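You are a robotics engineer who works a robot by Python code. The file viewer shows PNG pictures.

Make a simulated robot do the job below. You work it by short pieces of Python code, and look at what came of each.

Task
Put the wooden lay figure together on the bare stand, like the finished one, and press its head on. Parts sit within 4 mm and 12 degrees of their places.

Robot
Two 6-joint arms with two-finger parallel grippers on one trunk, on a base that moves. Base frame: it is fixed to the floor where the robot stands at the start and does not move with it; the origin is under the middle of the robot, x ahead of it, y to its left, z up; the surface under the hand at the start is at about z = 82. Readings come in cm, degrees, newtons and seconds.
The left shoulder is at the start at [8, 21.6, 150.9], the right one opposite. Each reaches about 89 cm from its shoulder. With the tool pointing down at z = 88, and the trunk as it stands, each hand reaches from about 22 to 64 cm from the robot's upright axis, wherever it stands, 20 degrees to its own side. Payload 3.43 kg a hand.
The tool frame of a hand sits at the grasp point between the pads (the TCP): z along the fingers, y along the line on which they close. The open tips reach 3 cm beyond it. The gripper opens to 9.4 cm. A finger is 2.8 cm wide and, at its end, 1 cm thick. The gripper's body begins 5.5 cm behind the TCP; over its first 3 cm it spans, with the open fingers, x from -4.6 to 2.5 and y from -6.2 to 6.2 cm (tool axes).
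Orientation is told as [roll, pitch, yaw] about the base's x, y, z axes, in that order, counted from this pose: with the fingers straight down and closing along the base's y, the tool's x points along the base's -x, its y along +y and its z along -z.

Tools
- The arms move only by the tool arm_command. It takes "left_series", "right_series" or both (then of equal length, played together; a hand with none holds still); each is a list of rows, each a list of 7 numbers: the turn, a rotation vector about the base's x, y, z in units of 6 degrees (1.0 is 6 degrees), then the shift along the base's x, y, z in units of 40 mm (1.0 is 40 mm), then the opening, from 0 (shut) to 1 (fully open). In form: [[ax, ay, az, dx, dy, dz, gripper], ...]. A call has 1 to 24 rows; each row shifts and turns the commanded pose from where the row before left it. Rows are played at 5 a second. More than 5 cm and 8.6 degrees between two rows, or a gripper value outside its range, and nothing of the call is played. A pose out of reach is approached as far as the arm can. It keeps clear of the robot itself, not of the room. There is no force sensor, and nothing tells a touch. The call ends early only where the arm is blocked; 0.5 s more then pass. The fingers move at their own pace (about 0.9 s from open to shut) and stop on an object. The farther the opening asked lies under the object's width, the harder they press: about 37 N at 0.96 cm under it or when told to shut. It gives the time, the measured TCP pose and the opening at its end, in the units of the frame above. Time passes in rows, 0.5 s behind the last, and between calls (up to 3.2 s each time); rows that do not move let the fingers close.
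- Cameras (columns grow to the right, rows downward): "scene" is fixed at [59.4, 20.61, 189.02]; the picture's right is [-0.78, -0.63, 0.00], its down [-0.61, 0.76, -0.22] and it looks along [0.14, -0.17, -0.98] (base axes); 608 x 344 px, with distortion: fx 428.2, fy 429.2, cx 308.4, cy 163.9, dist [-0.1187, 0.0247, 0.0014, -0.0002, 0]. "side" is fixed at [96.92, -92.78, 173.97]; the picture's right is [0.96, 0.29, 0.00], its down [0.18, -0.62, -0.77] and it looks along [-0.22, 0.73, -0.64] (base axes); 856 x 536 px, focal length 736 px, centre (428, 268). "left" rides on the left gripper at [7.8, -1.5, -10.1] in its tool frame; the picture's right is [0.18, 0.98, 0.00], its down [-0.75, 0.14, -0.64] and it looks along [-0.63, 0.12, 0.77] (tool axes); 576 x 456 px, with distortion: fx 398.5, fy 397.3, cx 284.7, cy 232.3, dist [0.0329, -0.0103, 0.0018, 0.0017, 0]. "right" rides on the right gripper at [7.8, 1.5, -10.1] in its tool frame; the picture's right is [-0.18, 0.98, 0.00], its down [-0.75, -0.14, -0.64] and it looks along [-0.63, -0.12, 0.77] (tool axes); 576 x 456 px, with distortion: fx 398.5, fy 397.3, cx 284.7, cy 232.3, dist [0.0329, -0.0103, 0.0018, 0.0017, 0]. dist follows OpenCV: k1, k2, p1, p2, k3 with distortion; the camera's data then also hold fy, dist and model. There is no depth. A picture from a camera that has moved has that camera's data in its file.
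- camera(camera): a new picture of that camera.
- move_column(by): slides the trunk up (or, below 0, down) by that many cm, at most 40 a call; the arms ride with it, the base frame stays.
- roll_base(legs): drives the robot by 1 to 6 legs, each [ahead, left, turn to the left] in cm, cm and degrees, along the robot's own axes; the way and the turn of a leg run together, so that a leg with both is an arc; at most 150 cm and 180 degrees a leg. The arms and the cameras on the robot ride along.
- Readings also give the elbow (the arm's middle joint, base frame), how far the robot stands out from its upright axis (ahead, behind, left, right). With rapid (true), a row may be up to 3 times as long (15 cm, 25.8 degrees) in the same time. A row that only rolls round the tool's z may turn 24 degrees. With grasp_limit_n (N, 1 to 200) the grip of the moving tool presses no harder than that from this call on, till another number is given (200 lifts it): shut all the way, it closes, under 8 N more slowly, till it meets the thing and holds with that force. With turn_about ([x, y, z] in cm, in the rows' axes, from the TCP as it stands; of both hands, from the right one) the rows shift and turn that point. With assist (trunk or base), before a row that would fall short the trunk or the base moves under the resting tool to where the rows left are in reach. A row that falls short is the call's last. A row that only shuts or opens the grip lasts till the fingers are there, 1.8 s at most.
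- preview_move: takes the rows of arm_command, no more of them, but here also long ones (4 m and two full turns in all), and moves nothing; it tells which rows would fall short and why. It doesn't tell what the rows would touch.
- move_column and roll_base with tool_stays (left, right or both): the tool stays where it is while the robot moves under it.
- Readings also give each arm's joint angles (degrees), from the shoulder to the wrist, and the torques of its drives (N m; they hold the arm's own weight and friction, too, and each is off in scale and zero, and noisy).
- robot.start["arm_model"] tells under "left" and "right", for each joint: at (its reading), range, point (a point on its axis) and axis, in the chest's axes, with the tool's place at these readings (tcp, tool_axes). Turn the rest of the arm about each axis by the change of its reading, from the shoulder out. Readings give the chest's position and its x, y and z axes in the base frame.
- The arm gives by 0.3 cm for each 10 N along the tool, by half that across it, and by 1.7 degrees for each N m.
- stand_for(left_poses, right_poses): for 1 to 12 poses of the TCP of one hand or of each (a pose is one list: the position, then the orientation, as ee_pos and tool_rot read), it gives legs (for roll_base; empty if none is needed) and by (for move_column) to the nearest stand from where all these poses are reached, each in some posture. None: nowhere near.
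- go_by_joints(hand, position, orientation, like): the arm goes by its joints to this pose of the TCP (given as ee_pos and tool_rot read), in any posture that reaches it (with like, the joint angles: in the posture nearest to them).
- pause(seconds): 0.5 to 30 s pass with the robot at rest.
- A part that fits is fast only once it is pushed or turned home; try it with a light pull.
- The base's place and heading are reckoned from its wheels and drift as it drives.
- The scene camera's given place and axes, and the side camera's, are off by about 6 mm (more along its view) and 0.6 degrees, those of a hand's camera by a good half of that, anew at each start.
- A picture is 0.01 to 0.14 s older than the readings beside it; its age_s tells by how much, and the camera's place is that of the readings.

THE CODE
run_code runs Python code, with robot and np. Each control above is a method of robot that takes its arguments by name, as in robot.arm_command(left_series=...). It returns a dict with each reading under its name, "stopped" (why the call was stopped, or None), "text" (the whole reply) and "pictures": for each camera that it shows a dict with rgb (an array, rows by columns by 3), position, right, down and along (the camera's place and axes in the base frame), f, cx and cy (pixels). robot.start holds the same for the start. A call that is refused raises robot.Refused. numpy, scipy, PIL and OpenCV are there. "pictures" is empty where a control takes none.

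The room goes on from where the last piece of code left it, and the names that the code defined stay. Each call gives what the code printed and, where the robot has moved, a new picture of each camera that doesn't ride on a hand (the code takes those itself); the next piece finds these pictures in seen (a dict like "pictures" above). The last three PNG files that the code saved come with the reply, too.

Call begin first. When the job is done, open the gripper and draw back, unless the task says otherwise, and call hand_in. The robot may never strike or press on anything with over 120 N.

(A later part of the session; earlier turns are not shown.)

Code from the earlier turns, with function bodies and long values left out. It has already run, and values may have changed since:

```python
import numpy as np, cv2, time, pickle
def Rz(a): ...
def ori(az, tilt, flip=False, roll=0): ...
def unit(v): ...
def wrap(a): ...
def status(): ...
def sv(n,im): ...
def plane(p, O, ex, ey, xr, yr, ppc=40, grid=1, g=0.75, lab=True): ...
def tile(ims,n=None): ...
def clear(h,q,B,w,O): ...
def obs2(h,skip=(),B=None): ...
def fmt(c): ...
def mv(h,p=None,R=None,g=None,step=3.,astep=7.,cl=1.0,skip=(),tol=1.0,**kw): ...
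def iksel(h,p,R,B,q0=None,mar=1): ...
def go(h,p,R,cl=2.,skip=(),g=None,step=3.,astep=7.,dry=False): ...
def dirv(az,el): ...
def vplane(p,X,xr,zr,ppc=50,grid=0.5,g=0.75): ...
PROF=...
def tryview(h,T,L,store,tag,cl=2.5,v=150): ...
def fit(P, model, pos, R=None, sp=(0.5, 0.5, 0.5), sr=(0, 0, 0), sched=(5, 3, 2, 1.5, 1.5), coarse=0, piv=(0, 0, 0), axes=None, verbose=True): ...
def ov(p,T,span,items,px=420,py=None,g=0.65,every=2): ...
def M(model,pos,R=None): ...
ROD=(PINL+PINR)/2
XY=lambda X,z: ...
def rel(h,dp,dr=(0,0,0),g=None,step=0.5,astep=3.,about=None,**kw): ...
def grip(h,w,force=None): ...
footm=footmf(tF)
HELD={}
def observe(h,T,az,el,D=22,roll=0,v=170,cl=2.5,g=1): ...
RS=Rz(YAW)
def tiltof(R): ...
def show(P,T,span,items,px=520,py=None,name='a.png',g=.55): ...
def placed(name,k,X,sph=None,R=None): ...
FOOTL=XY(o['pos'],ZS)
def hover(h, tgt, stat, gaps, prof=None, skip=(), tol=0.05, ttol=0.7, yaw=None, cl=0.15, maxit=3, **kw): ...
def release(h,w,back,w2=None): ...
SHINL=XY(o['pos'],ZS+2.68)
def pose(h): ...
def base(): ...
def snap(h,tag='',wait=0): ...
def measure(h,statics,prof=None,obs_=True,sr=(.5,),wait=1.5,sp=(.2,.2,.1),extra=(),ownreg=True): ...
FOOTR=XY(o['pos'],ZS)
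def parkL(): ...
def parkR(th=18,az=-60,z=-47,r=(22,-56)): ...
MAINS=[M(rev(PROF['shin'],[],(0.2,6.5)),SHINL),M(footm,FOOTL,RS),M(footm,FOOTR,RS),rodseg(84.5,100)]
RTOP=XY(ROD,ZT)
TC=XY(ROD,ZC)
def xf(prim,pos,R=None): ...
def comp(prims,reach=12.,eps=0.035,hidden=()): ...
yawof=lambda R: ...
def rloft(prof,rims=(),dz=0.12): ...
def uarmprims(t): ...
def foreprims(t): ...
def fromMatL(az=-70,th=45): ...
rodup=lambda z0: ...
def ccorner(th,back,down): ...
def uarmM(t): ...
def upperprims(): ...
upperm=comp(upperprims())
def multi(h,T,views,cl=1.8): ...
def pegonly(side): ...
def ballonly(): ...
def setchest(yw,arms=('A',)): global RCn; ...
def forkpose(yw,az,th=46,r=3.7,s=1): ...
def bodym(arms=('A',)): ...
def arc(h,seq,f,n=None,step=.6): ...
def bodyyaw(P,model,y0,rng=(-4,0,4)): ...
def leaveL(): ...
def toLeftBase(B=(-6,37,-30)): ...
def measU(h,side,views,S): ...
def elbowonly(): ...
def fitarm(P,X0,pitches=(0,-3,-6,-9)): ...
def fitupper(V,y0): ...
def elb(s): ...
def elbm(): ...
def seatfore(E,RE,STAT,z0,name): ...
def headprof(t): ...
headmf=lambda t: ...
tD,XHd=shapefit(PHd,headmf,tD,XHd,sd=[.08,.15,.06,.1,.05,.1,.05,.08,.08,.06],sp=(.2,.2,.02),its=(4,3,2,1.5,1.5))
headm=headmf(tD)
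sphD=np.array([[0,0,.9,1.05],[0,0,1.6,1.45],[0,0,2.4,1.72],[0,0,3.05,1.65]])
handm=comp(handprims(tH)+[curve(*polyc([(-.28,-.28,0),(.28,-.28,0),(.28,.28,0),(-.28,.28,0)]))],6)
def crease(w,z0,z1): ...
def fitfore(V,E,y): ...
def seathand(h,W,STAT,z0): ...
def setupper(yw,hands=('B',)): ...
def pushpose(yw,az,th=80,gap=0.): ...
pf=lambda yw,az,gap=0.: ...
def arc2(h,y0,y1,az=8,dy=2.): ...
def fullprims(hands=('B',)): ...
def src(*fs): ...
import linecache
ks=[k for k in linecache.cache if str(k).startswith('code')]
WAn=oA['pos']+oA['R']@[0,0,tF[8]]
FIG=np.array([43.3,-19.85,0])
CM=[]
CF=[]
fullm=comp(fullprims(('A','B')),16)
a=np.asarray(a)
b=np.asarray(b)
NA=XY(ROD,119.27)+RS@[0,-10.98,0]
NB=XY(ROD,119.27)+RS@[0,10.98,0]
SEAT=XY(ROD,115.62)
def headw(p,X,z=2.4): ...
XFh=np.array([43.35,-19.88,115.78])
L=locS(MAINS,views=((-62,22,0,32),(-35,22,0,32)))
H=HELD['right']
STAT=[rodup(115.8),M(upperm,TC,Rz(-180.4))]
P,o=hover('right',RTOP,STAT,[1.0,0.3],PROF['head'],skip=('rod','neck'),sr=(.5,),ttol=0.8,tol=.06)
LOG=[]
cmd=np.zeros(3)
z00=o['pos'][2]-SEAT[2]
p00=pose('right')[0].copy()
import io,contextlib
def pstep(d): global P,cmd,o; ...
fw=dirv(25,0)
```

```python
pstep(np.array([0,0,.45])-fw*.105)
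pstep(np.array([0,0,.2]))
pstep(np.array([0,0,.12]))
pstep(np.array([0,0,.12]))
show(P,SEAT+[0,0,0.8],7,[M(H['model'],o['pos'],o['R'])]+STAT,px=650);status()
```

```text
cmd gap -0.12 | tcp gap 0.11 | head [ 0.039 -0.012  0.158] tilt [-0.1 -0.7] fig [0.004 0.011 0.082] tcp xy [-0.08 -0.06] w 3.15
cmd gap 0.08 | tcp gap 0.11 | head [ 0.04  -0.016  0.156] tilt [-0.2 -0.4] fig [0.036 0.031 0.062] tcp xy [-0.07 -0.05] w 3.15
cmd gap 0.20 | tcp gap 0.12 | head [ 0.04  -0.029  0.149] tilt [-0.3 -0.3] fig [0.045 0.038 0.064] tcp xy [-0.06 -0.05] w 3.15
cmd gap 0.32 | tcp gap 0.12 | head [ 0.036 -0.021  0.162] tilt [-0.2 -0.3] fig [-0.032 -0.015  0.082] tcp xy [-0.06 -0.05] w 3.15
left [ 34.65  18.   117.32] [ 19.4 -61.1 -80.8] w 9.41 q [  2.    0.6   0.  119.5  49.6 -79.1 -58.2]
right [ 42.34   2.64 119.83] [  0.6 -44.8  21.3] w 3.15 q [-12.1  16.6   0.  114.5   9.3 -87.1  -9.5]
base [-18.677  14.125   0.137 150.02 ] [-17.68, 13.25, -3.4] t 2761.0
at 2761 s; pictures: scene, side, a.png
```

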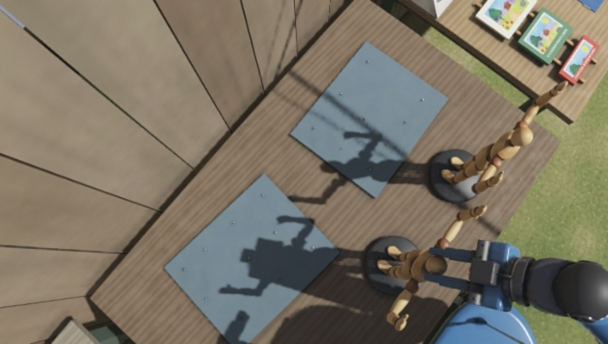

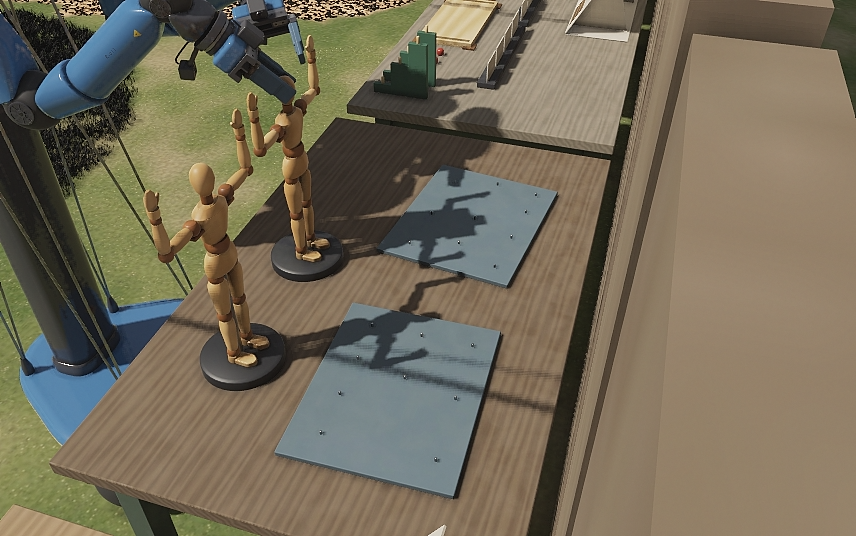

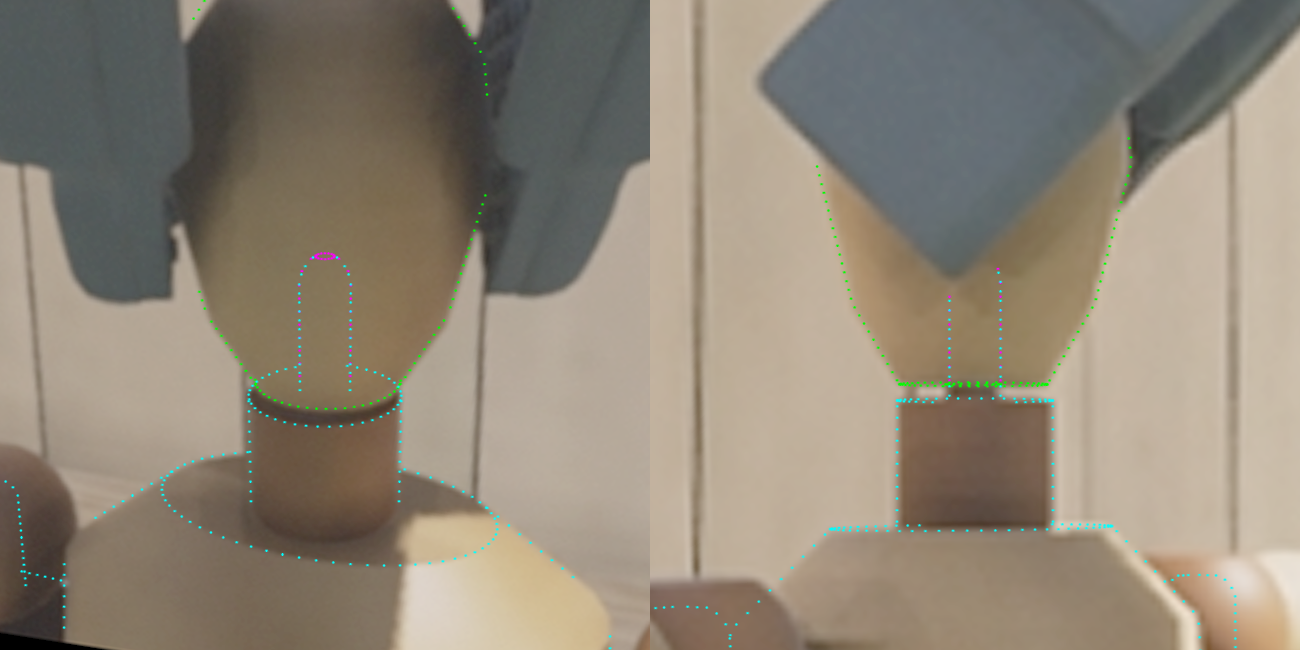

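```python
rel('right',[-.04,-.03,-.19],step=.1)
grip('right',4.3)
def headz(tag):
    p=snap('left','t',1.5)
    with contextlib.redirect_stdout(io.StringIO()):
        ob=fit([p],upperm,TC,Rz(-180.4),sp=(.1,.1,.1),verbose=False)
        oh=fit([p],headm,SEAT+[0.03,0,.15]+(ob['pos']-TC),sp=(.1,.1,.4),coarse=6,verbose=False)
    print(tag,'head-neck',np.round(oh['pos']-SEAT-(ob['pos']-TC),3),'fig',np.round(ob['pos']-TC,3),'inl %.2f'%oh['inl'],'tcp',np.round(pose('right')[0],2));return p
ps=[headz('open')]
print(grip('right',0,4));ps.append(headz('light grip'))
rel('right',[0,0,.5],step=.08);ps.append(headz('pulled'))
sv('a.png',tile([vplane(p,SEAT,(-3,3),(113.5,121.5),70) for p in ps],3));status()
```

```text
open head-neck [ 0.034 -0.014  0.183] fig [ 0.022 -0.006  0.082] inl 0.98 tcp [ 41.84   7.3  119.79]
3.32
light grip head-neck [ 0.039 -0.011  0.19 ] fig [0.021 0.004 0.055] inl 0.96 tcp [ 41.82   7.33 119.81]
pulled head-neck [ 0.039 -0.022  0.186] fig [0.033 0.004 0.058] inl 0.95 tcp [ 41.65   7.23 120.36]
left [ 34.64  18.   117.32] [ 19.3 -61.1 -80.7] w 9.41 q [  2.    0.6   0.  119.5  49.6 -79.1 -58.2]
right [ 42.18   2.58 120.36] [  0.5 -44.7  21.2] w 3.31 q [-12.   17.1   0.  114.9   9.4 -88.1  -9.4]
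base [-18.608  14.29    0.137 149.97 ] [-17.68, 13.25, -3.4] t 2773.0
at 2773 s; pictures: scene, side, a.png
```

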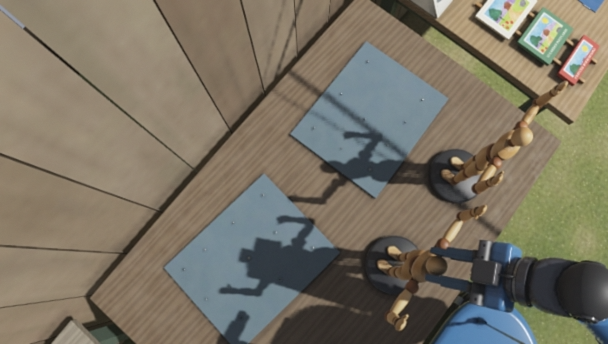

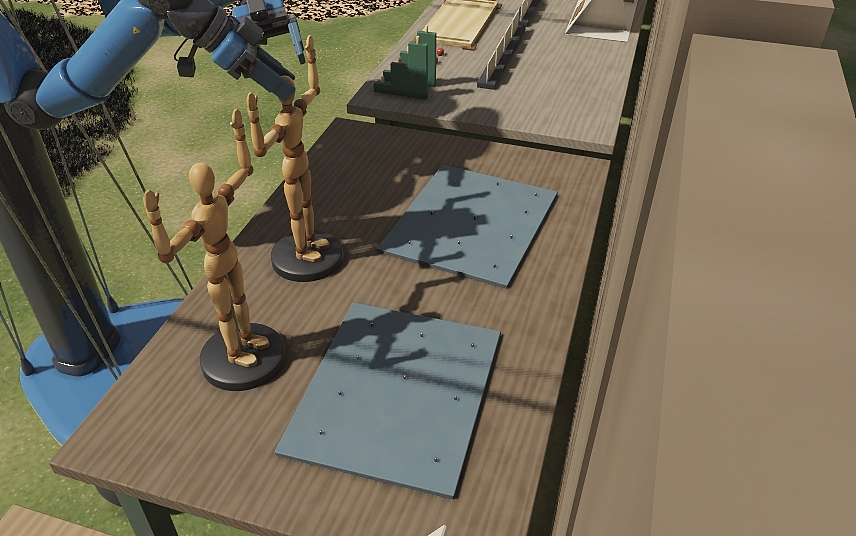

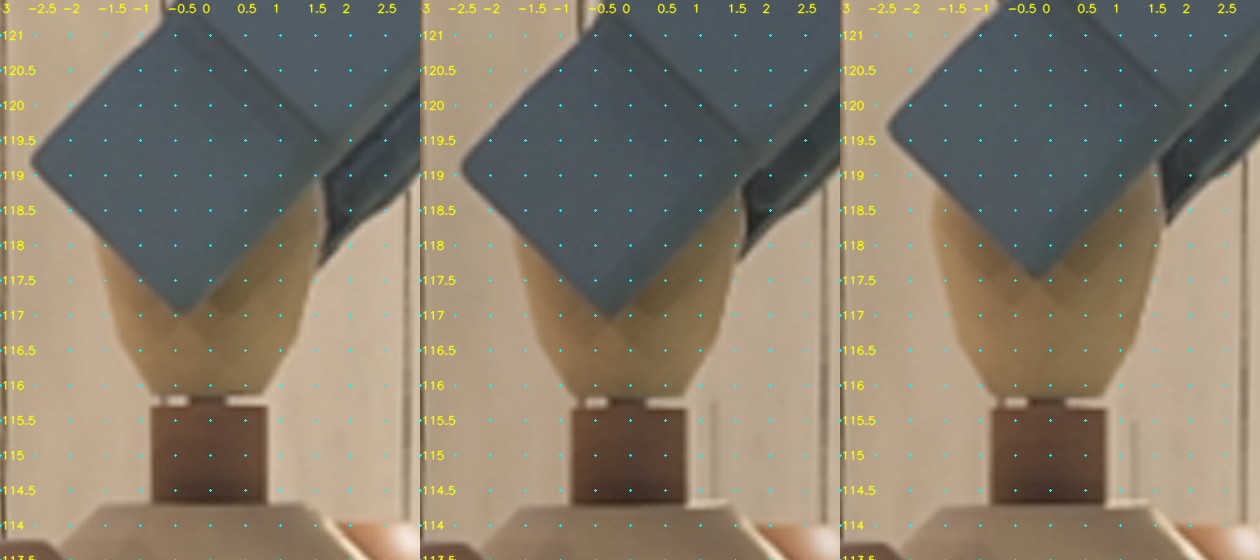

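```python
R=pose('right')[1];u=-R[:,2]
Hh=release('right',5.0,[u*1.5,unit(u*[1,1,0])*5+[0,0,1.5]])
placed('head',None,SEAT+[0,0,.16],sphD)
print(go('right',[28,-2,120],ori(10,55),cl=2.5,g=1));grip('right',9.4,200)
print(go('left',[26,32,114],ori(-50,50),cl=3))
CM2=[];CF2=[];CH2=[]
tryview('right',XY(ROD,116),[(0,0,0,30)],CM2,'cmp',4)
tryview('right',np.array([43,-5.9,113.]),[(0,0,0,42)],CH2,'cmp',4)
tryview('right',XY(FIG,116),[(0,0,0,30)],CF2,'cmp',4)
print(len(CM2),len(CH2),len(CF2));status()
for nm,W,X in (('mine',CM2,XY(ROD,115.78)),('model',CF2,XFh),('mine/both',CH2,XY(ROD,115.78)),('model/both',CH2,XFh)):
    if W:
        oh=fit(W,headm,X,sp=(.05,.3,.4),sr=(1,0,0),piv=(0,0,2),coarse=6,verbose=False);print(nm,oh['pos'],tiltof(oh['R']),oh['inl'])
sv('a.png',tile([vplane(CM2[0],XY(ROD,0),(-5,5),(111,122),55),vplane(CF2[0],XY(XFh,0),(-5,5),(111,122),55)],2))
if CH2: sv('b.png',CH2[0]['rgb'][::-1,::-1])
```

```text
(array([-0.087, -0.149, -0.1  ]), array([-0.241,  0.363,  0.235]))
(array([-0.105,  0.183,  0.02 ]), array([ 0.046, -0.212, -0.19 ]))
skip 0 0 no ik
1 0 1
left [ 28.23  28.38 113.97] [  0.3 -50.1 -54.1] w 9.41 q [ 17.3  -7.4   0.  129.1  45.4 -94.9 -52.4]
right [ 24.78 -23.72 118.37] [-19.7 -60.4  18.7] w 9.41 q [ 34.6 -16.    0.  138.1  32.6 -68.2 -41.9]
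base [-18.715  14.243   0.137 150.05 ] [-17.68, 13.25, -3.4] t 2792.3
mine [ 42.823   8.061 115.803] [-0.042  0.   ] 0.9510869565217391
model [ 43.356 -19.887 115.865] [-0.031  0.   ] 0.8206521739130435
at 2792 s; pictures: scene, side, a.png
```

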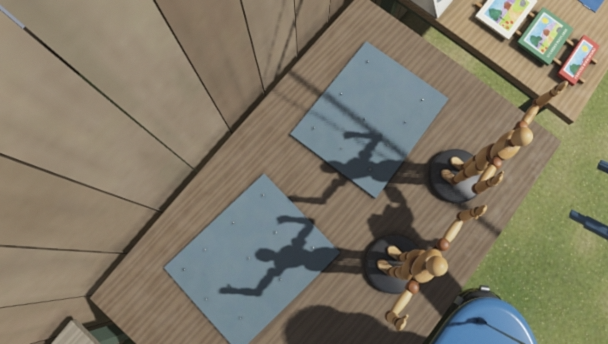

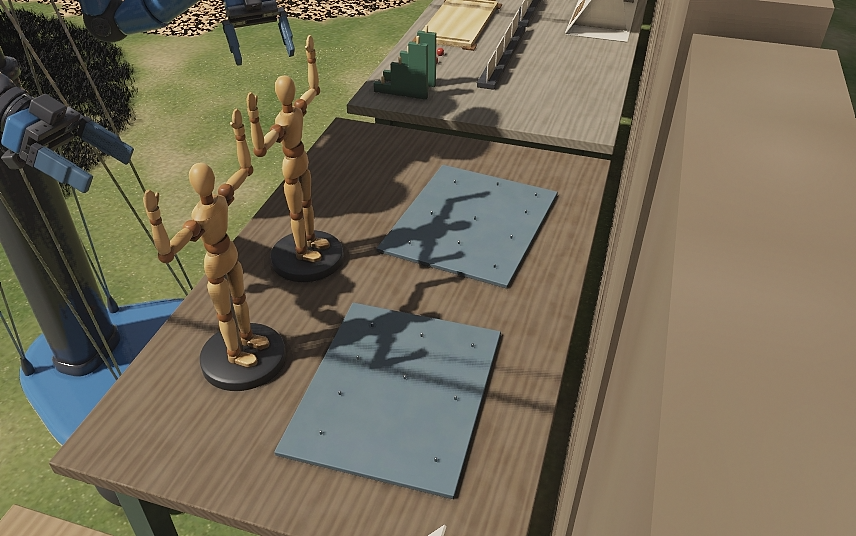

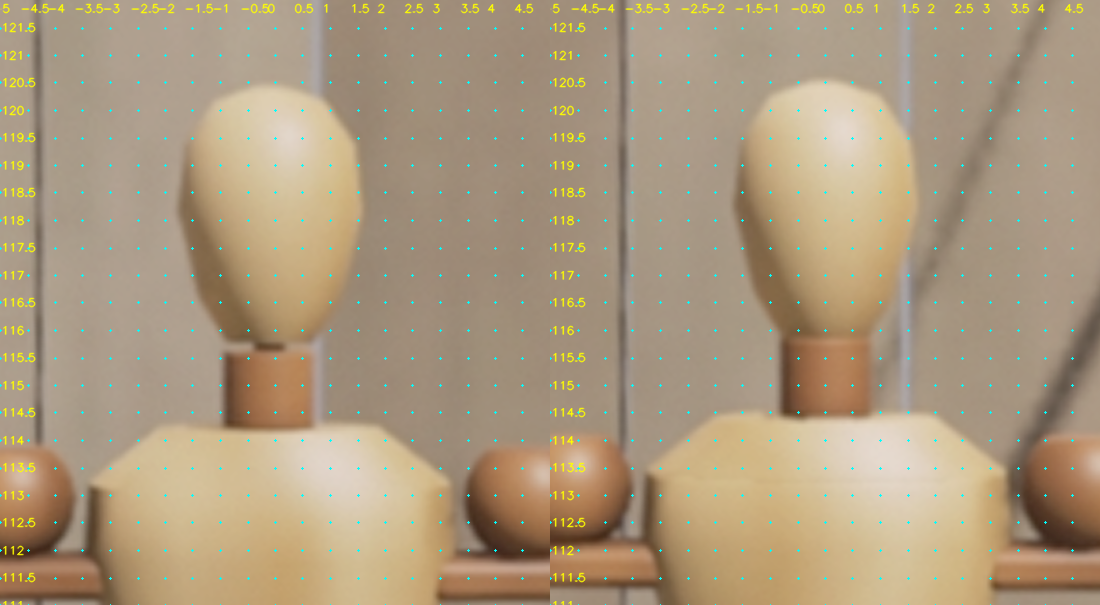

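```python
S=snap('scene','t');om=bodyyaw([S],fullm,-180.4,(-2,0,2))
LM=[];LF=[]
tryview('right',XY(XFh,95),[(0,14,0,32)],LF,'cmp',4)
tryview('right',XY(ROD,95),[(0,14,0,32)],LM,'cmp',4)
print(len(LM),len(LF))
a=plane(LM[0],XY(ROD,0),(0,-1,0),(0,0,1),(-5.5,5.5),(83,107),45);b=plane(LF[0],XY(XFh,0),(0,-1,0),(0,0,1),(-5.5,5.5),(83,107),45)
sv('a.png',np.hstack([a,b]));status()
```

```text
yaw -179.81 inl 0.68 [-0.218  0.183  0.006]
skip 0 14 goal clearance 1.9 arm/column
1 0
Traceback (most recent call last):
  File "code301", line 6, in <module>
    a=plane(LM[0],XY(ROD,0),(0,-1,0),(0,0,1),(-5.5,5.5),(83,107),45);b=plane(LF[0],XY(XFh,0),(0,-1,0),(0,0,1),(-5.5,5.5),(83,107),45)
                                                                             ~~^^^
IndexError: list index out of range
at 2797 s; pictures: scene, side
```

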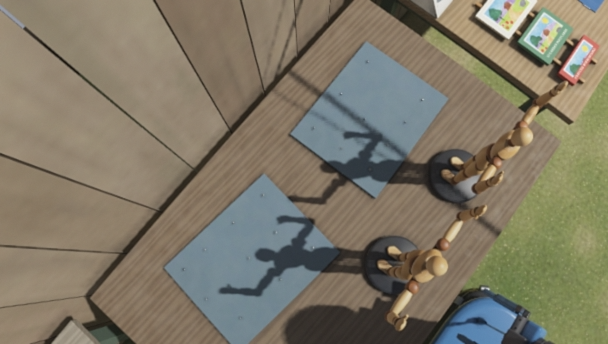

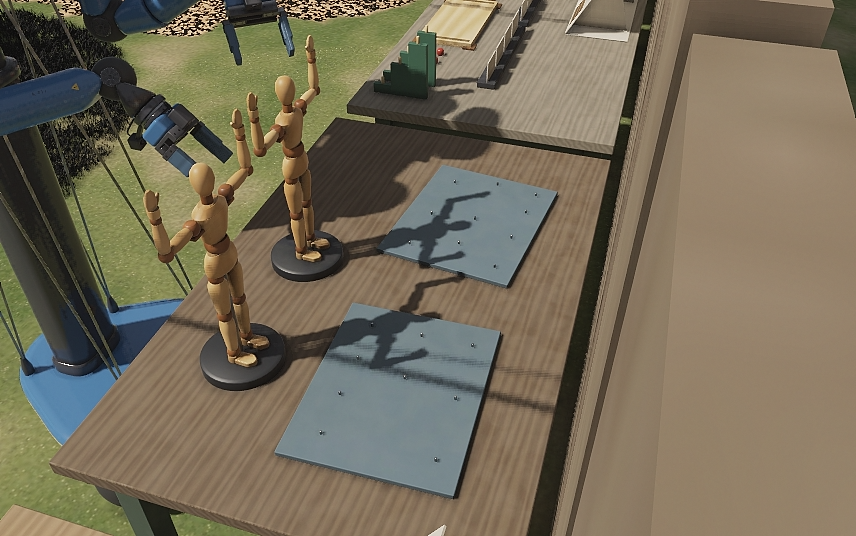

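```python
a=plane(LM[0],XY(ROD,0),(0,-1,0),(0,0,1),(-5.5,5.5),(83,107),45);b=plane(CF[0],XY(XFh,0),(0,-1,0),(0,0,1),(-5.5,5.5),(83,107),45)
sv('a.png',np.hstack([a,b]))
V=[];tryview('left',np.array([42.8,12,115.]),[(-75,12,0,32)],V,'cmp',3)
Vr=[];tryview('right',np.array([42.8,8,116.]),[(20,5,0,34)],Vr,'cmp',3)
fullH=comp(fullprims(('A','B'))+[xf(rloft(headprof(tD),[(0,tD[0])],.1),np.array([0,0,115.8-TC[2]]))],17)
for W in (V,Vr,V+Vr):
    if W: om=bodyyaw(W,fullH,-180.4,(-2,0,2))
W=V+Vr
for nm,N,y in (('A',NA,-.6),('B',NB,179.4)):
    o1=fit(W,handm,N-[0,0,.28],Rz(y),sp=(.2,.2,.2),sr=(1.5,1.5,2),coarse=4,verbose=False);print(nm,o1['pos']-N,tiltof(o1['R']),yawof(o1['R']),o1['inl'])
o1=fit(W,headm,XY(ROD,115.8),sp=(.2,.2,.2),verbose=False);print('head',o1['pos']-XY(ROD,115.8))
sv('b.png',tile([ov(p,np.array([42.8,8,114.]),28,[M(fullH,om['pos'],om['R'])],600,450) for p in W],2))
```

```text
skip 20 5 no ik
yaw -179.95 inl 0.73 [ 0.03  -0.017  0.029]
yaw -179.95 inl 0.73 [ 0.03  -0.017  0.029]
A [ 0.16   0.025 -0.23 ] [0.322 0.587] -0.7932900035386138 0.748898678414097
B [-0.152  0.053 -0.249] [-1.161 -0.06 ] 179.86277110717202 0.7419354838709677
head [ 0.017  0.001 -0.013]
at 2801 s; pictures: scene, side, a.png, b.png
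```

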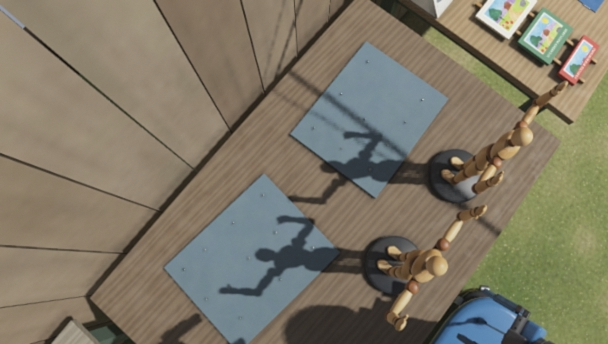

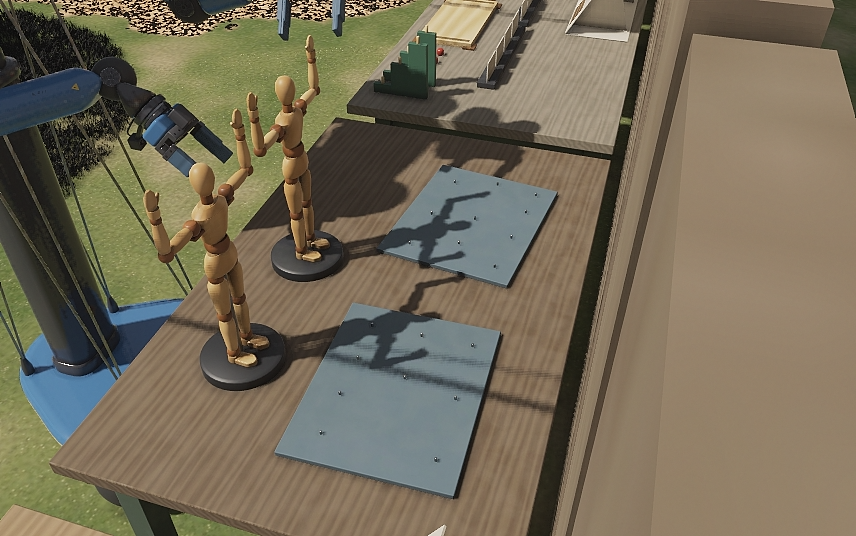

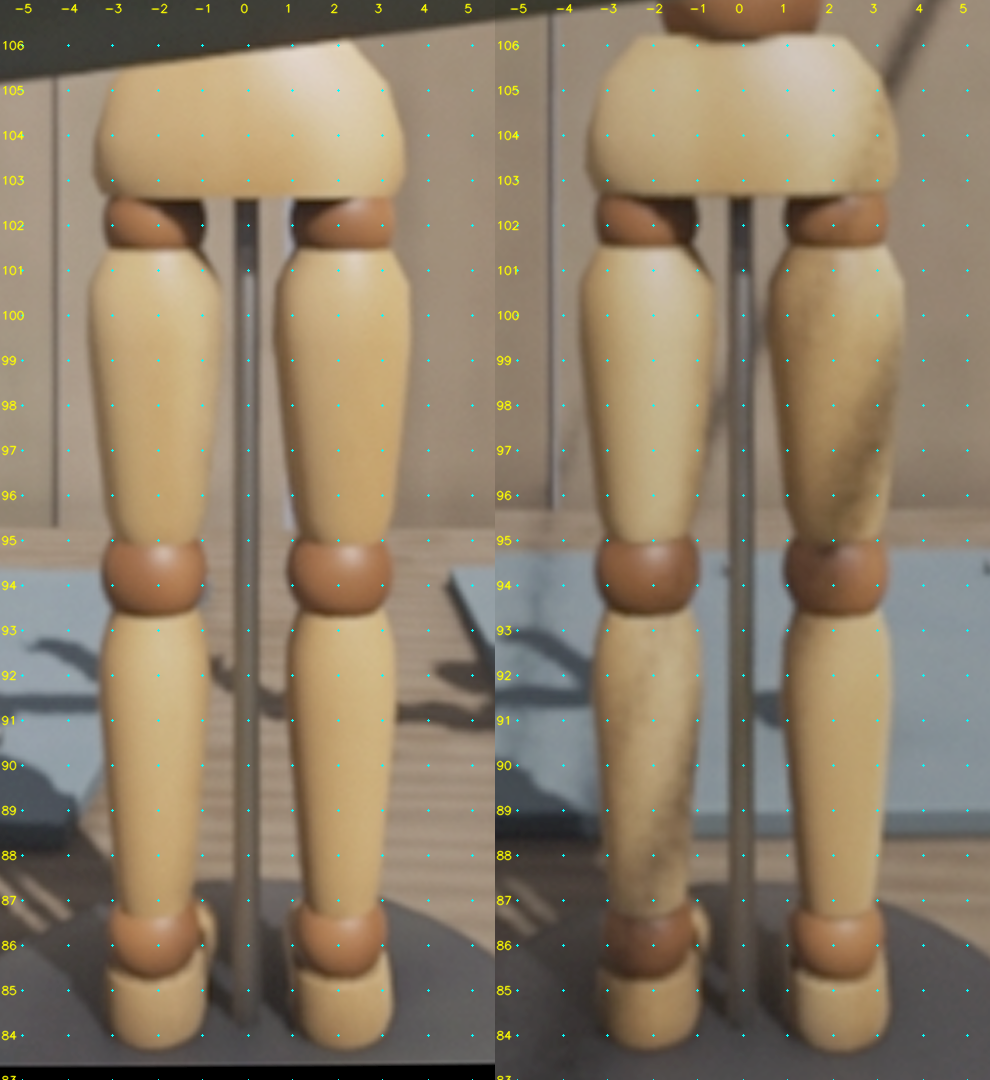

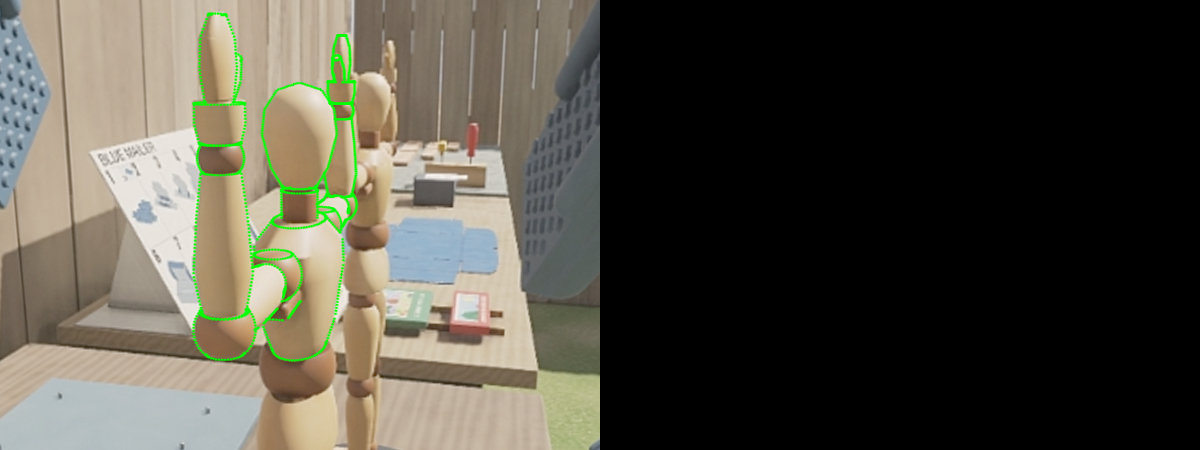

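```python
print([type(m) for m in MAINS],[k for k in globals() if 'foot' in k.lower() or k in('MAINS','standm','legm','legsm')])
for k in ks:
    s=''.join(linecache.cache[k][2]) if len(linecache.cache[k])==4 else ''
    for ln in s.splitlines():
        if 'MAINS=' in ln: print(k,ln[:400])
Lb=L
La=[];tryview('left',XY(ROD,90),((-62,22,0,32),(-35,22,0,32)),La,'loc',4);print(len(La))
print(np.round(Lb[0]['position'],2),np.round(La[0]['position'],2))
ims=[]
for p in (Lb[0],La[0],Lb[1],La[1]): ims.append(plane(p,XY(ROD,85.),(1,0,0),(0,1,0),(-4,6),(-5,5),45))
sv('a.png',tile(ims,2))
```

```text
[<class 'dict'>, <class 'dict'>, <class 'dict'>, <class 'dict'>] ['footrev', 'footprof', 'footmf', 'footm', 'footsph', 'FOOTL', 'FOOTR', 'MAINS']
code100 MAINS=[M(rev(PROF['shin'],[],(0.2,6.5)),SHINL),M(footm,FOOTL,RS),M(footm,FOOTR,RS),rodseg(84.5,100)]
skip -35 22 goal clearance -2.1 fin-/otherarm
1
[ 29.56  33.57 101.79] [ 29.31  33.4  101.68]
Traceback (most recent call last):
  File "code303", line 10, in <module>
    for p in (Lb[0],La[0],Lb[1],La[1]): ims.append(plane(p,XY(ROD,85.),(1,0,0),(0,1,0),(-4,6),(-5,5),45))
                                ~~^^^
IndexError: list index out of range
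at 2805 s; pictures: scene, side
```

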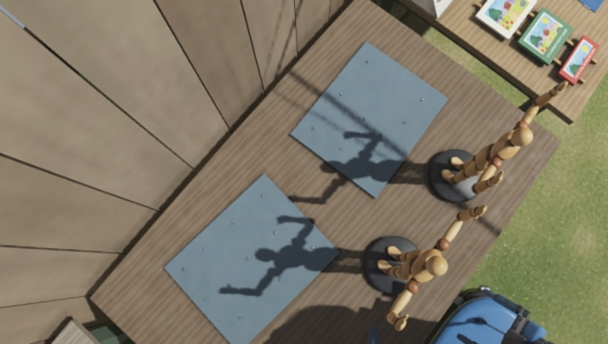

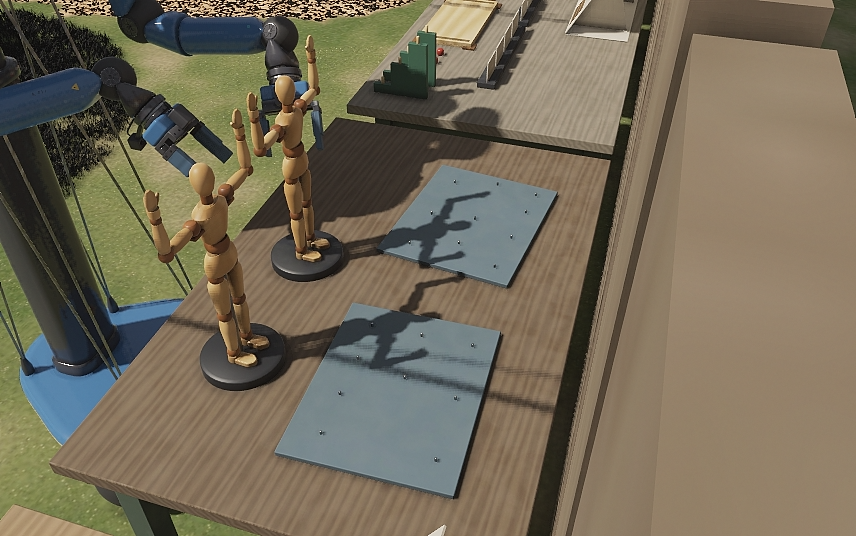

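```python
print(MAINS[1].keys(),FOOTL,FOOTR,SHINL)
def pairm(C):
    Xs=[];Ts=[]
    for F in (FOOTL,FOOTR):
        d=RS.T@(F-XY(ROD,F[2]));X,T_=footm(C-d)[:2];Xs.append(X+d);Ts.append(T_)
    return np.vstack(Xs),np.vstack(Ts)
for nm,p in (('before',Lb[0]),('after',La[0]),('before2',Lb[1]),('after right',LM[0]),('before right',CM[1])):
    r=[fit([p],pairm,XY(ROD,FOOTL[2]),Rz(d)@RS,sp=(.15,.15,.05),sr=(0,0,3),verbose=False) for d in (-1.5,0,1.5)]
    print(nm,[(round(float(yawof(x['R'])),2),round(float(x['inl']),2),round(float(x['sd'][5]),2)) for x in r],np.round(r[1]['pos']-XY(ROD,FOOTL[2]),3))
sv('a.png',tile([ov(p,XY(ROD,86),12,MAINS,600,500) for p in (Lb[0],La[0])],2))
```

```text
dict_keys(['model', 'pos', 'R']) [42.796 10.078 84.2  ] [42.818  5.898 84.2  ] [42.785 10.06  86.88 ]
before [(-1.58, 0.64, 0.36), (-1.53, 0.64, 0.36), (-1.47, 0.65, 0.36)] [-0.02  -0.04   0.018]
after [(-1.33, 0.63, 0.35), (-1.28, 0.63, 0.35), (-1.24, 0.63, 0.35)] [ 0.043 -0.012  0.02 ]
before2 [(-0.91, 0.64, 0.45), (-0.85, 0.64, 0.45), (-0.78, 0.64, 0.45)] [ 0.024 -0.038  0.016]
after right [(-1.15, 0.45, 0.67), (-1.02, 0.45, 0.67), (-0.91, 0.44, 0.67)] [ 0.15  -0.023  0.029]
before right [(-1.17, 0.5, 0.78), (-1.01, 0.49, 0.77), (-0.81, 0.49, 0.77)] [ 0.117 -0.087  0.028]
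at 2805 s; pictures: a.png
```

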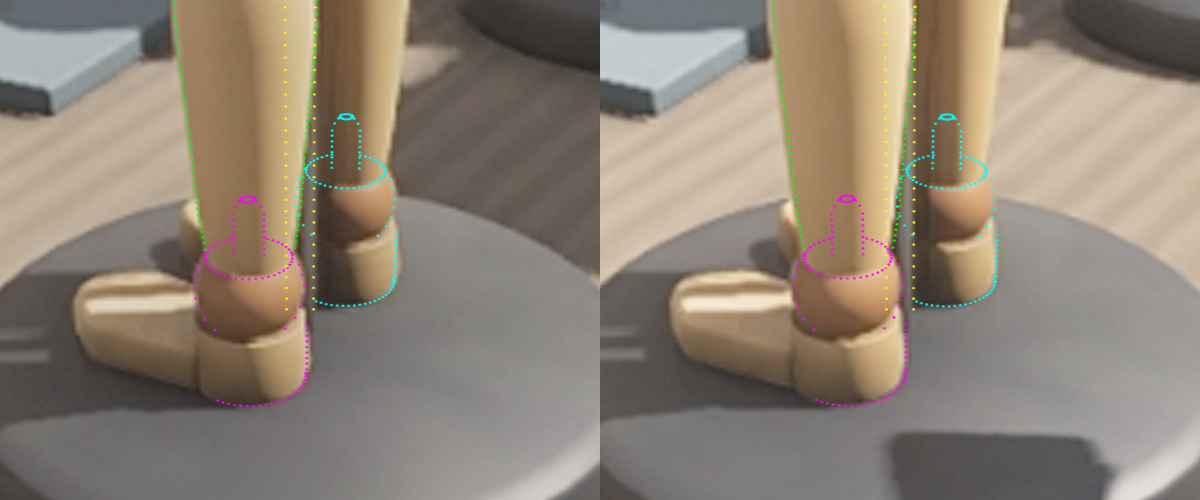

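```python
setupper(-179.95,('A','B'))
print(go('left',[28,30,108],ori(-55,45),cl=3))
observe('left',np.array([42.8,12,115.]),-76,12,36,cl=3)
grip('right',0,10)
p,R=pf(-179.95,8,.6)
print(go('right',p-[9,2,0],R,cl=3))
print(mv('right',p-[2,0,0],R,cl=1.5,step=1.5))
rel('right',[2,0,0],step=.4)
V=[snap('left','t',1.5)];om=bodyyaw(V,fullH,-180,(-2,0,2));y_start=yawof(om['R']);print(pose('right')[0]-pf(-179.95,8,0)[0]);status()
sv('a.png',V[0]['rgb'][::-1,::-1])
```

```text
(array([-0.08 , -0.002, -0.09 ]), array([-0.041,  0.058,  0.309]))
Traceback (most recent call last):
  File "code305", line 3, in <module>
    observe('left',np.array([42.8,12,115.]),-76,12,36,cl=3)
    ~~~~~~~^^^^^^^^^^^^^^^^^^^^^^^^^^^^^^^^^^^^^^^^^^^^^^^^
RuntimeError: no ik
at 2807 s; pictures: scene, side
```

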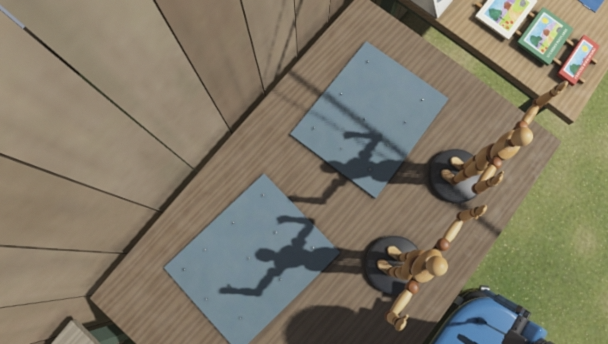

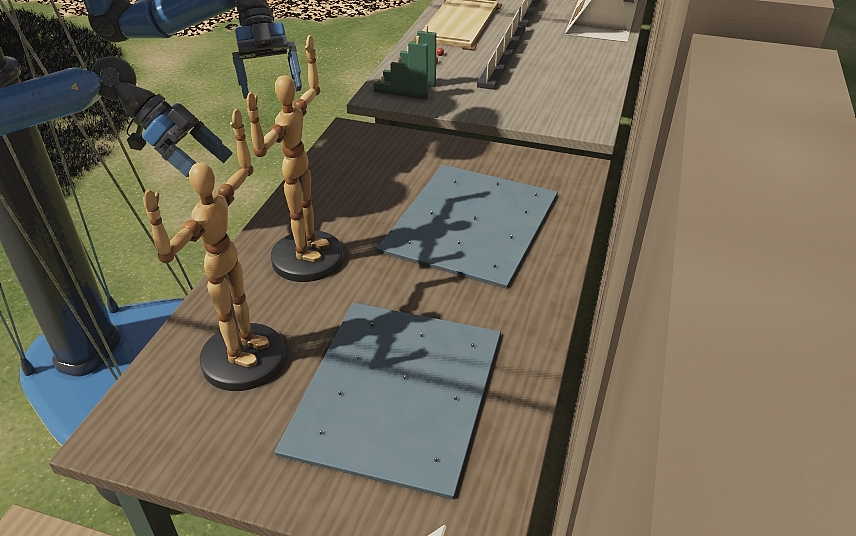

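```python
V=[];tryview('left',np.array([42.8,12,115.]),[(-77,6,0,34)],V,'cmp',3)
if not V: tryview('left',np.array([42.8,12,115.]),[(-75,12,0,32)],V,'cmp',3)
assert V
grip('right',0,10)
p,R=pf(-179.95,8,.6)
print(fmt(clear('right',iksel('right',p,R,base()),base(),0,obs2('right',('uarmB','foreB')))) if False else '')
print(go('right',p-[9,2,0],R,cl=3))
print(mv('right',p-[2,0,0],R,cl=1.5,step=1.5))
rel('right',[2,0,0],step=.4)
V=[snap('left','t',1.5)];om=bodyyaw(V,fullH,-180,(-2,0,2));y_start=yawof(om['R']);print(pose('right')[0]-pf(-179.95,8,0)[0]);status()
sv('a.png',V[0]['rgb'][::-1,::-1])
```

```text
(array([0.028, 0.037, 0.044]), array([ 0.284,  0.238, -0.162]))
(array([0.024, 0.04 , 0.014]), array([-0.154, -0.022, -0.1  ]))
yaw -179.90 inl 0.76 [0.065 0.013 0.08 ]
[-0.565  0.096 -0.076]
left [ 40.37  27.9  119.3 ] [ 15.5 -54.2 -99.5] w 9.41 q [  16.    23.3    0.    96.7   60.5 -108.8  -76.9]
right [ 39.26  13.91 112.46] [ -0.7 -75.    5. ] w 0.01 q [-38.1   2.5   0.  100.9 -47.6 -41.3  47.9]
base [-18.696  14.264   0.137 149.97 ] [-17.68, 13.25, -3.4] t 2823.3
at 2823 s; pictures: scene, side, a.png
```

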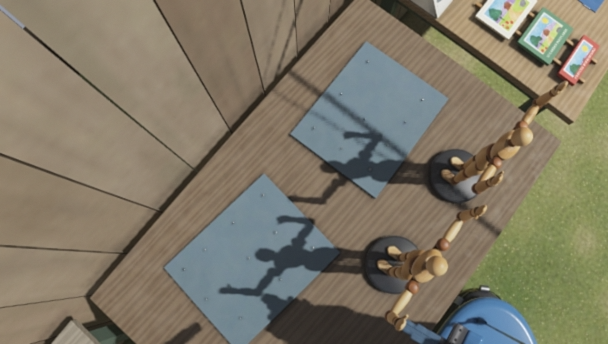

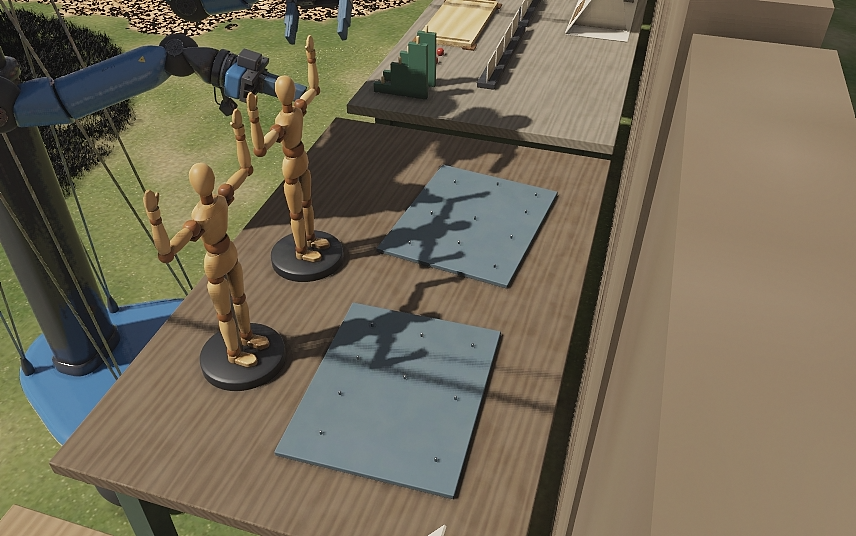

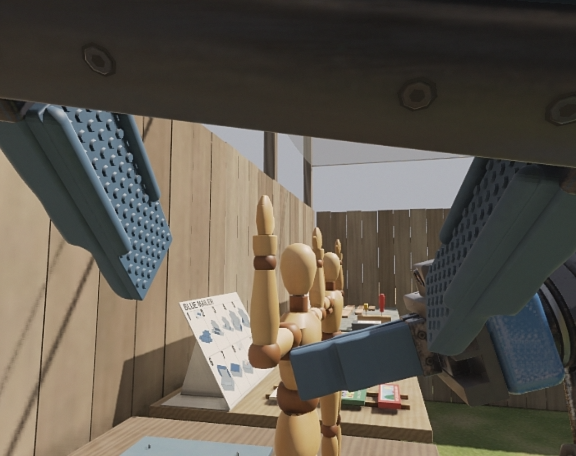

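```python
rel('right',[.3,0,0],step=.1)
tot=.3
for i in range(9):
    V=[snap('left','t',1.5)];om=bodyyaw(V,fullH,-180.2,(-1,0,1));dy=wrap(yawof(om['R'])-y_start);print('  tot %.2f turned %.2f'%(tot,dy),np.round(pose('right')[0]-pf(-179.95,8,0)[0],2))
    if dy<-.45 or tot>.9: break
    rel('right',[.07,0,0],step=.07);tot+=.07
rel('right',[-1,0,0],step=.4);rel('right',[-6,-1,0],step=2)
V=[snap('left','t',1.5)];om=bodyyaw(V,fullH,-180.5,(-1,0,1));S=snap('scene','t');om2=bodyyaw([S],fullH,-180.5,(-1,0,1))
for nm,N,y in (('A',NA,-.6),('B',NB,179.4)):
    o1=fit(V,handm,N-[0,0,.28],Rz(y),sp=(.2,.2,.2),sr=(1.5,1.5,2),coarse=4,verbose=False);print(nm,o1['pos']-N,tiltof(o1['R']),yawof(o1['R']),o1['inl'])
o1=fit(V,headm,XY(ROD,115.8),sp=(.2,.2,.2),verbose=False);print('head',o1['pos']-XY(ROD,115.8))
```

```text
yaw -179.93 inl 0.76 [ 0.078 -0.028  0.083]
  tot 0.30 turned -0.02 [-0.11  0.04 -0.02]
yaw -179.92 inl 0.76 [ 0.082 -0.027  0.083]
  tot 0.37 turned -0.02 [-0.06 -0.01 -0.03]
yaw -179.93 inl 0.76 [ 0.077 -0.031  0.082]
  tot 0.44 turned -0.02 [-0.03 -0.01 -0.07]
yaw -179.92 inl 0.76 [ 0.077 -0.026  0.083]
  tot 0.51 turned -0.02 [-0.03 -0.01 -0.07]
yaw -179.99 inl 0.77 [ 0.083 -0.037  0.083]
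  tot 0.58 turned -0.09 [0.17 0.04 0.  ]
yaw 179.49 inl 0.80 [ 0.077 -0.034  0.081]
  tot 0.65 turned -0.61 [ 0.12 -0.   -0.12]
yaw 179.54 inl 0.78 [0.061 0.051 0.076]
yaw 179.65 inl 0.73 [-0.203  0.23   0.016]
A [ 0.111  0.057 -0.462] [-0.357  0.452] -1.7124928028139126 0.6639344262295082
B [ 0.027  0.021 -0.207] [-0.325 -0.   ] -179.99683819837415 0.7942583732057417
head [0.076 0.006 0.033]
at 2839 s; pictures: scene, side
```

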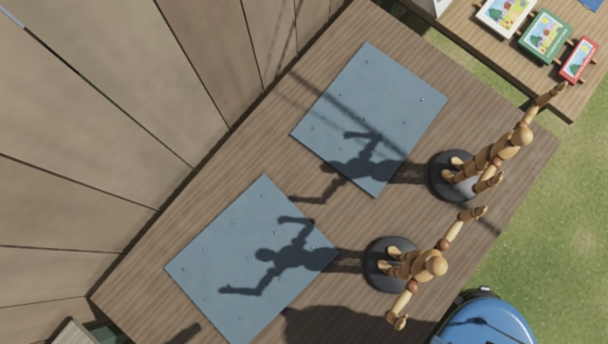

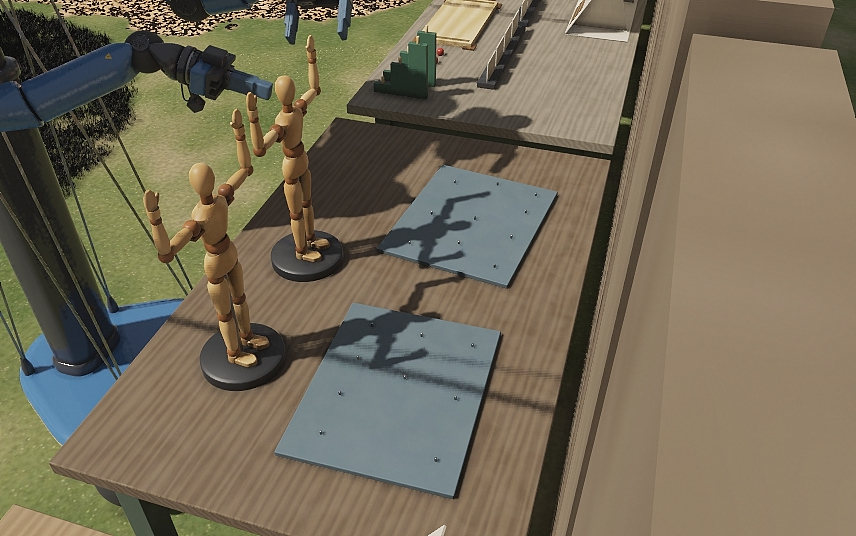

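```python
setupper(-180.45,('A','B'))
print(go('right',[24,8,112],ori(5,65),cl=3));grip('right',9.4,200)
CH=[];tryview('right',np.array([43,-5.9,117.]),[(0,0,0,26)],CH,'cmp',3)
p=CH[0]
o1=fit([p],handm,WAn,Rz(-.6),sp=(.1,.2,.3),sr=(1.5,0,0),coarse=6,verbose=False)
o2=fit([p],handm,[43.45,-8.85,119.3],Rz(180-.8),sp=(.1,.3,.3),sr=(1.5,0,0),coarse=8,verbose=False)
print(o1['pos'],o2['pos'],o1['pos'][2]-o2['pos'][2],tiltof(o1['R']),tiltof(o2['R']))
CM3=[];tryview('right',XY(ROD,115)+[0,-1.5,0],[(0,0,0,36),],CM3,'cmp',4)
ims=[plane(p,np.array([43.1,-5.9,0]),(0,-1,0),(0,0,1),(-14,14),(110,125),40)]
if CM3: ims.append(plane(CM3[0],XY(ROD,0),(0,-1,0),(0,0,1),(-14,14),(104,125),40))
sv('a.png',np.vstack(ims));status()
```

```text
(array([-0.129,  0.033, -0.09 ]), array([0.076, 0.107, 0.061]))
[ 42.783  -3.075 119.013] [ 43.449  -8.929 119.266] -0.2533806668738805 [0.814 0.   ] [-0.414  0.   ]
left [ 40.46  27.77 119.28] [ 15.5 -54.2 -99.5] w 9.41 q [  16.    23.3    0.    96.7   60.5 -108.8  -76.9]
right [ 20.02   3.22 117.15] [-19.  -60.   17.7] w 9.36 q [-49.2 -24.2   0.  141.8 -44.4 -73.3  34.1]
base [-18.696  14.264   0.137 149.97 ] [-17.68, 13.25, -3.4] t 2851.2
at 2851 s; pictures: scene, side, a.png
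```

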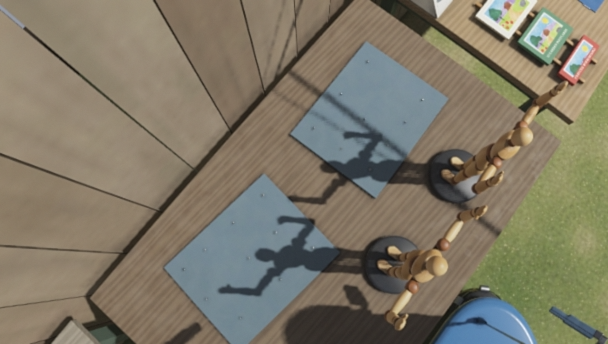

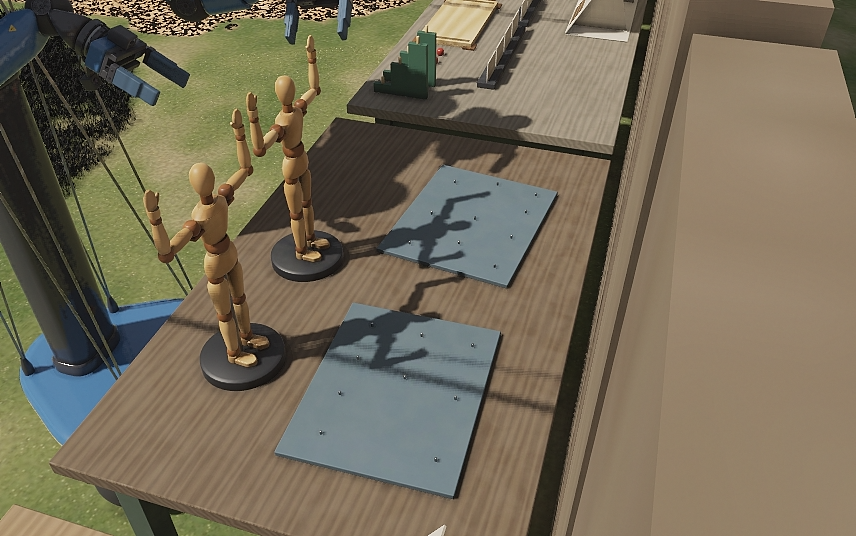

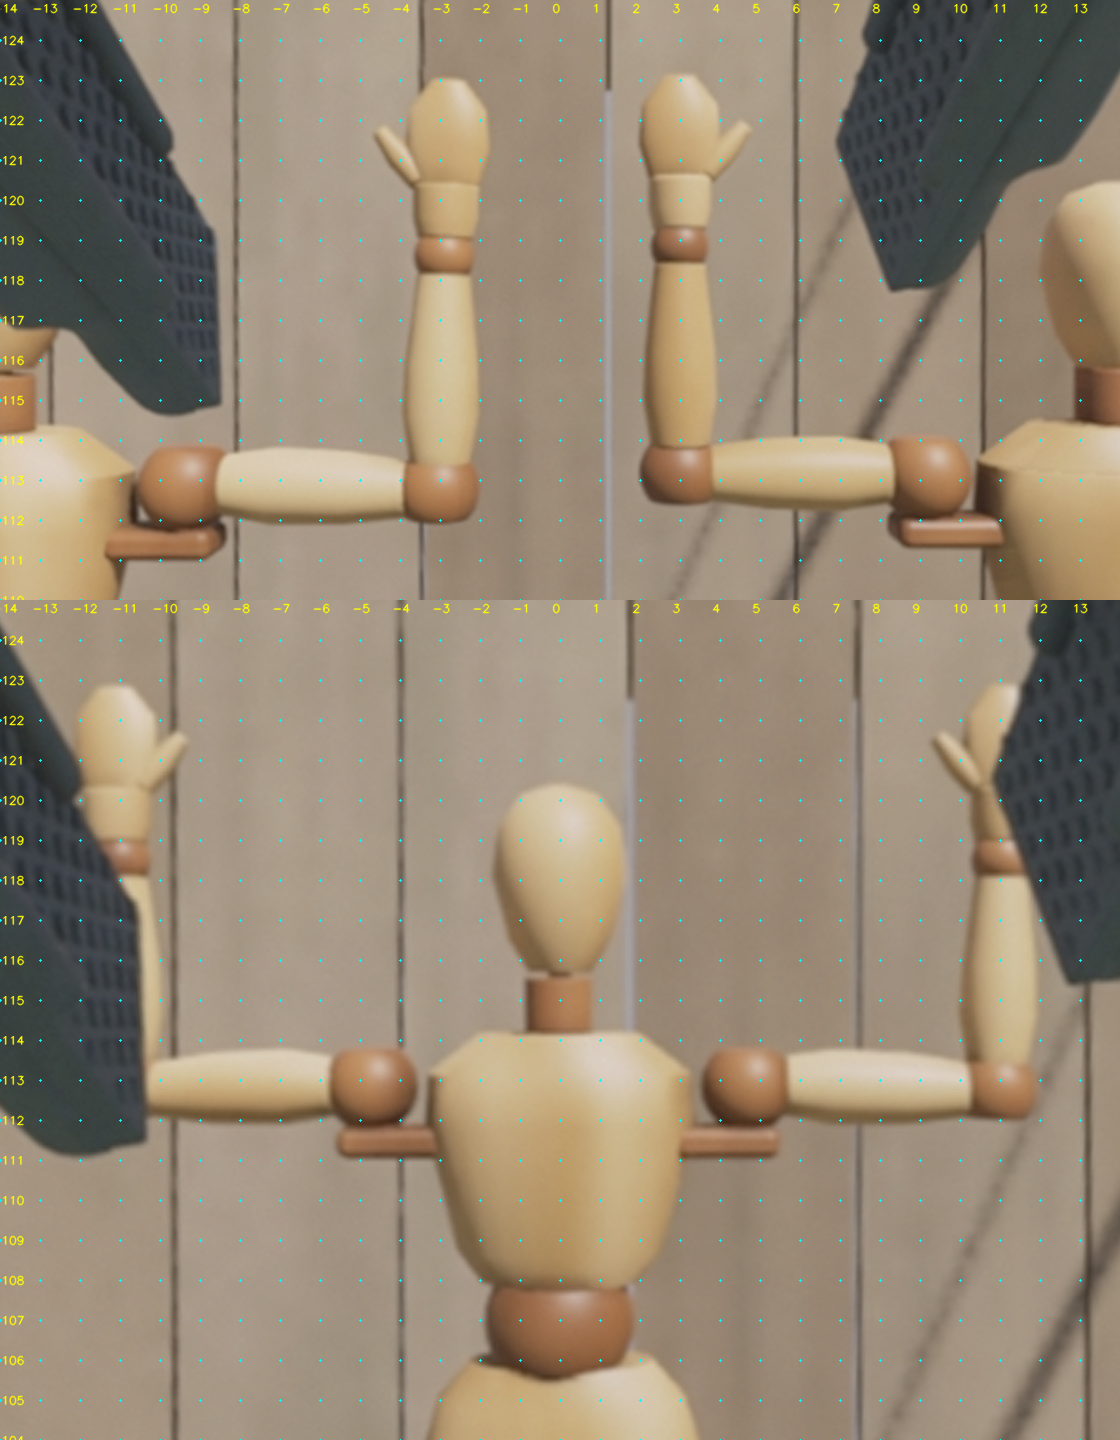

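```python
print(go('left',[30,36,112],ori(-55,45),cl=4,g=1))
print(parkL());print(parkR())
grip('left',9.4,200);grip('right',9.4,200)
robot.pause(seconds=3)
S=snap('scene','t');om2=bodyyaw([S],fullH,-180.5,(-1,0,1));status();print(HELD.keys())
```

```text
(array([-0.203,  0.021,  0.27 ]), array([-0.245,  0.001, -0.062]))
(array([ 0.089,  0.022, -0.06 ]), array([-0.051, -0.296,  0.249]))
(array([ 0.222, -0.143,  0.16 ]), array([-0.134,  0.032,  0.212]))
yaw 179.61 inl 0.73 [-0.212  0.222  0.014]
left [-2.26 66.64 97.81] [-0.1  0.  76.5] w 9.41 q [  83.    -3.8    0.   109.     0.2 -105.2   -2.9]
right [  1.02 -44.07 103.21] [ -0.2 -18.1 -63.3] w 9.36 q [ 69.1  -5.2   0.  118.3   2.7 -95.4  -8.6]
base [-18.775  14.088   0.137 150.04 ] [-17.68, 13.25, -3.4] t 2866.0
dict_keys([])
at 2869 s; pictures: scene, side
```

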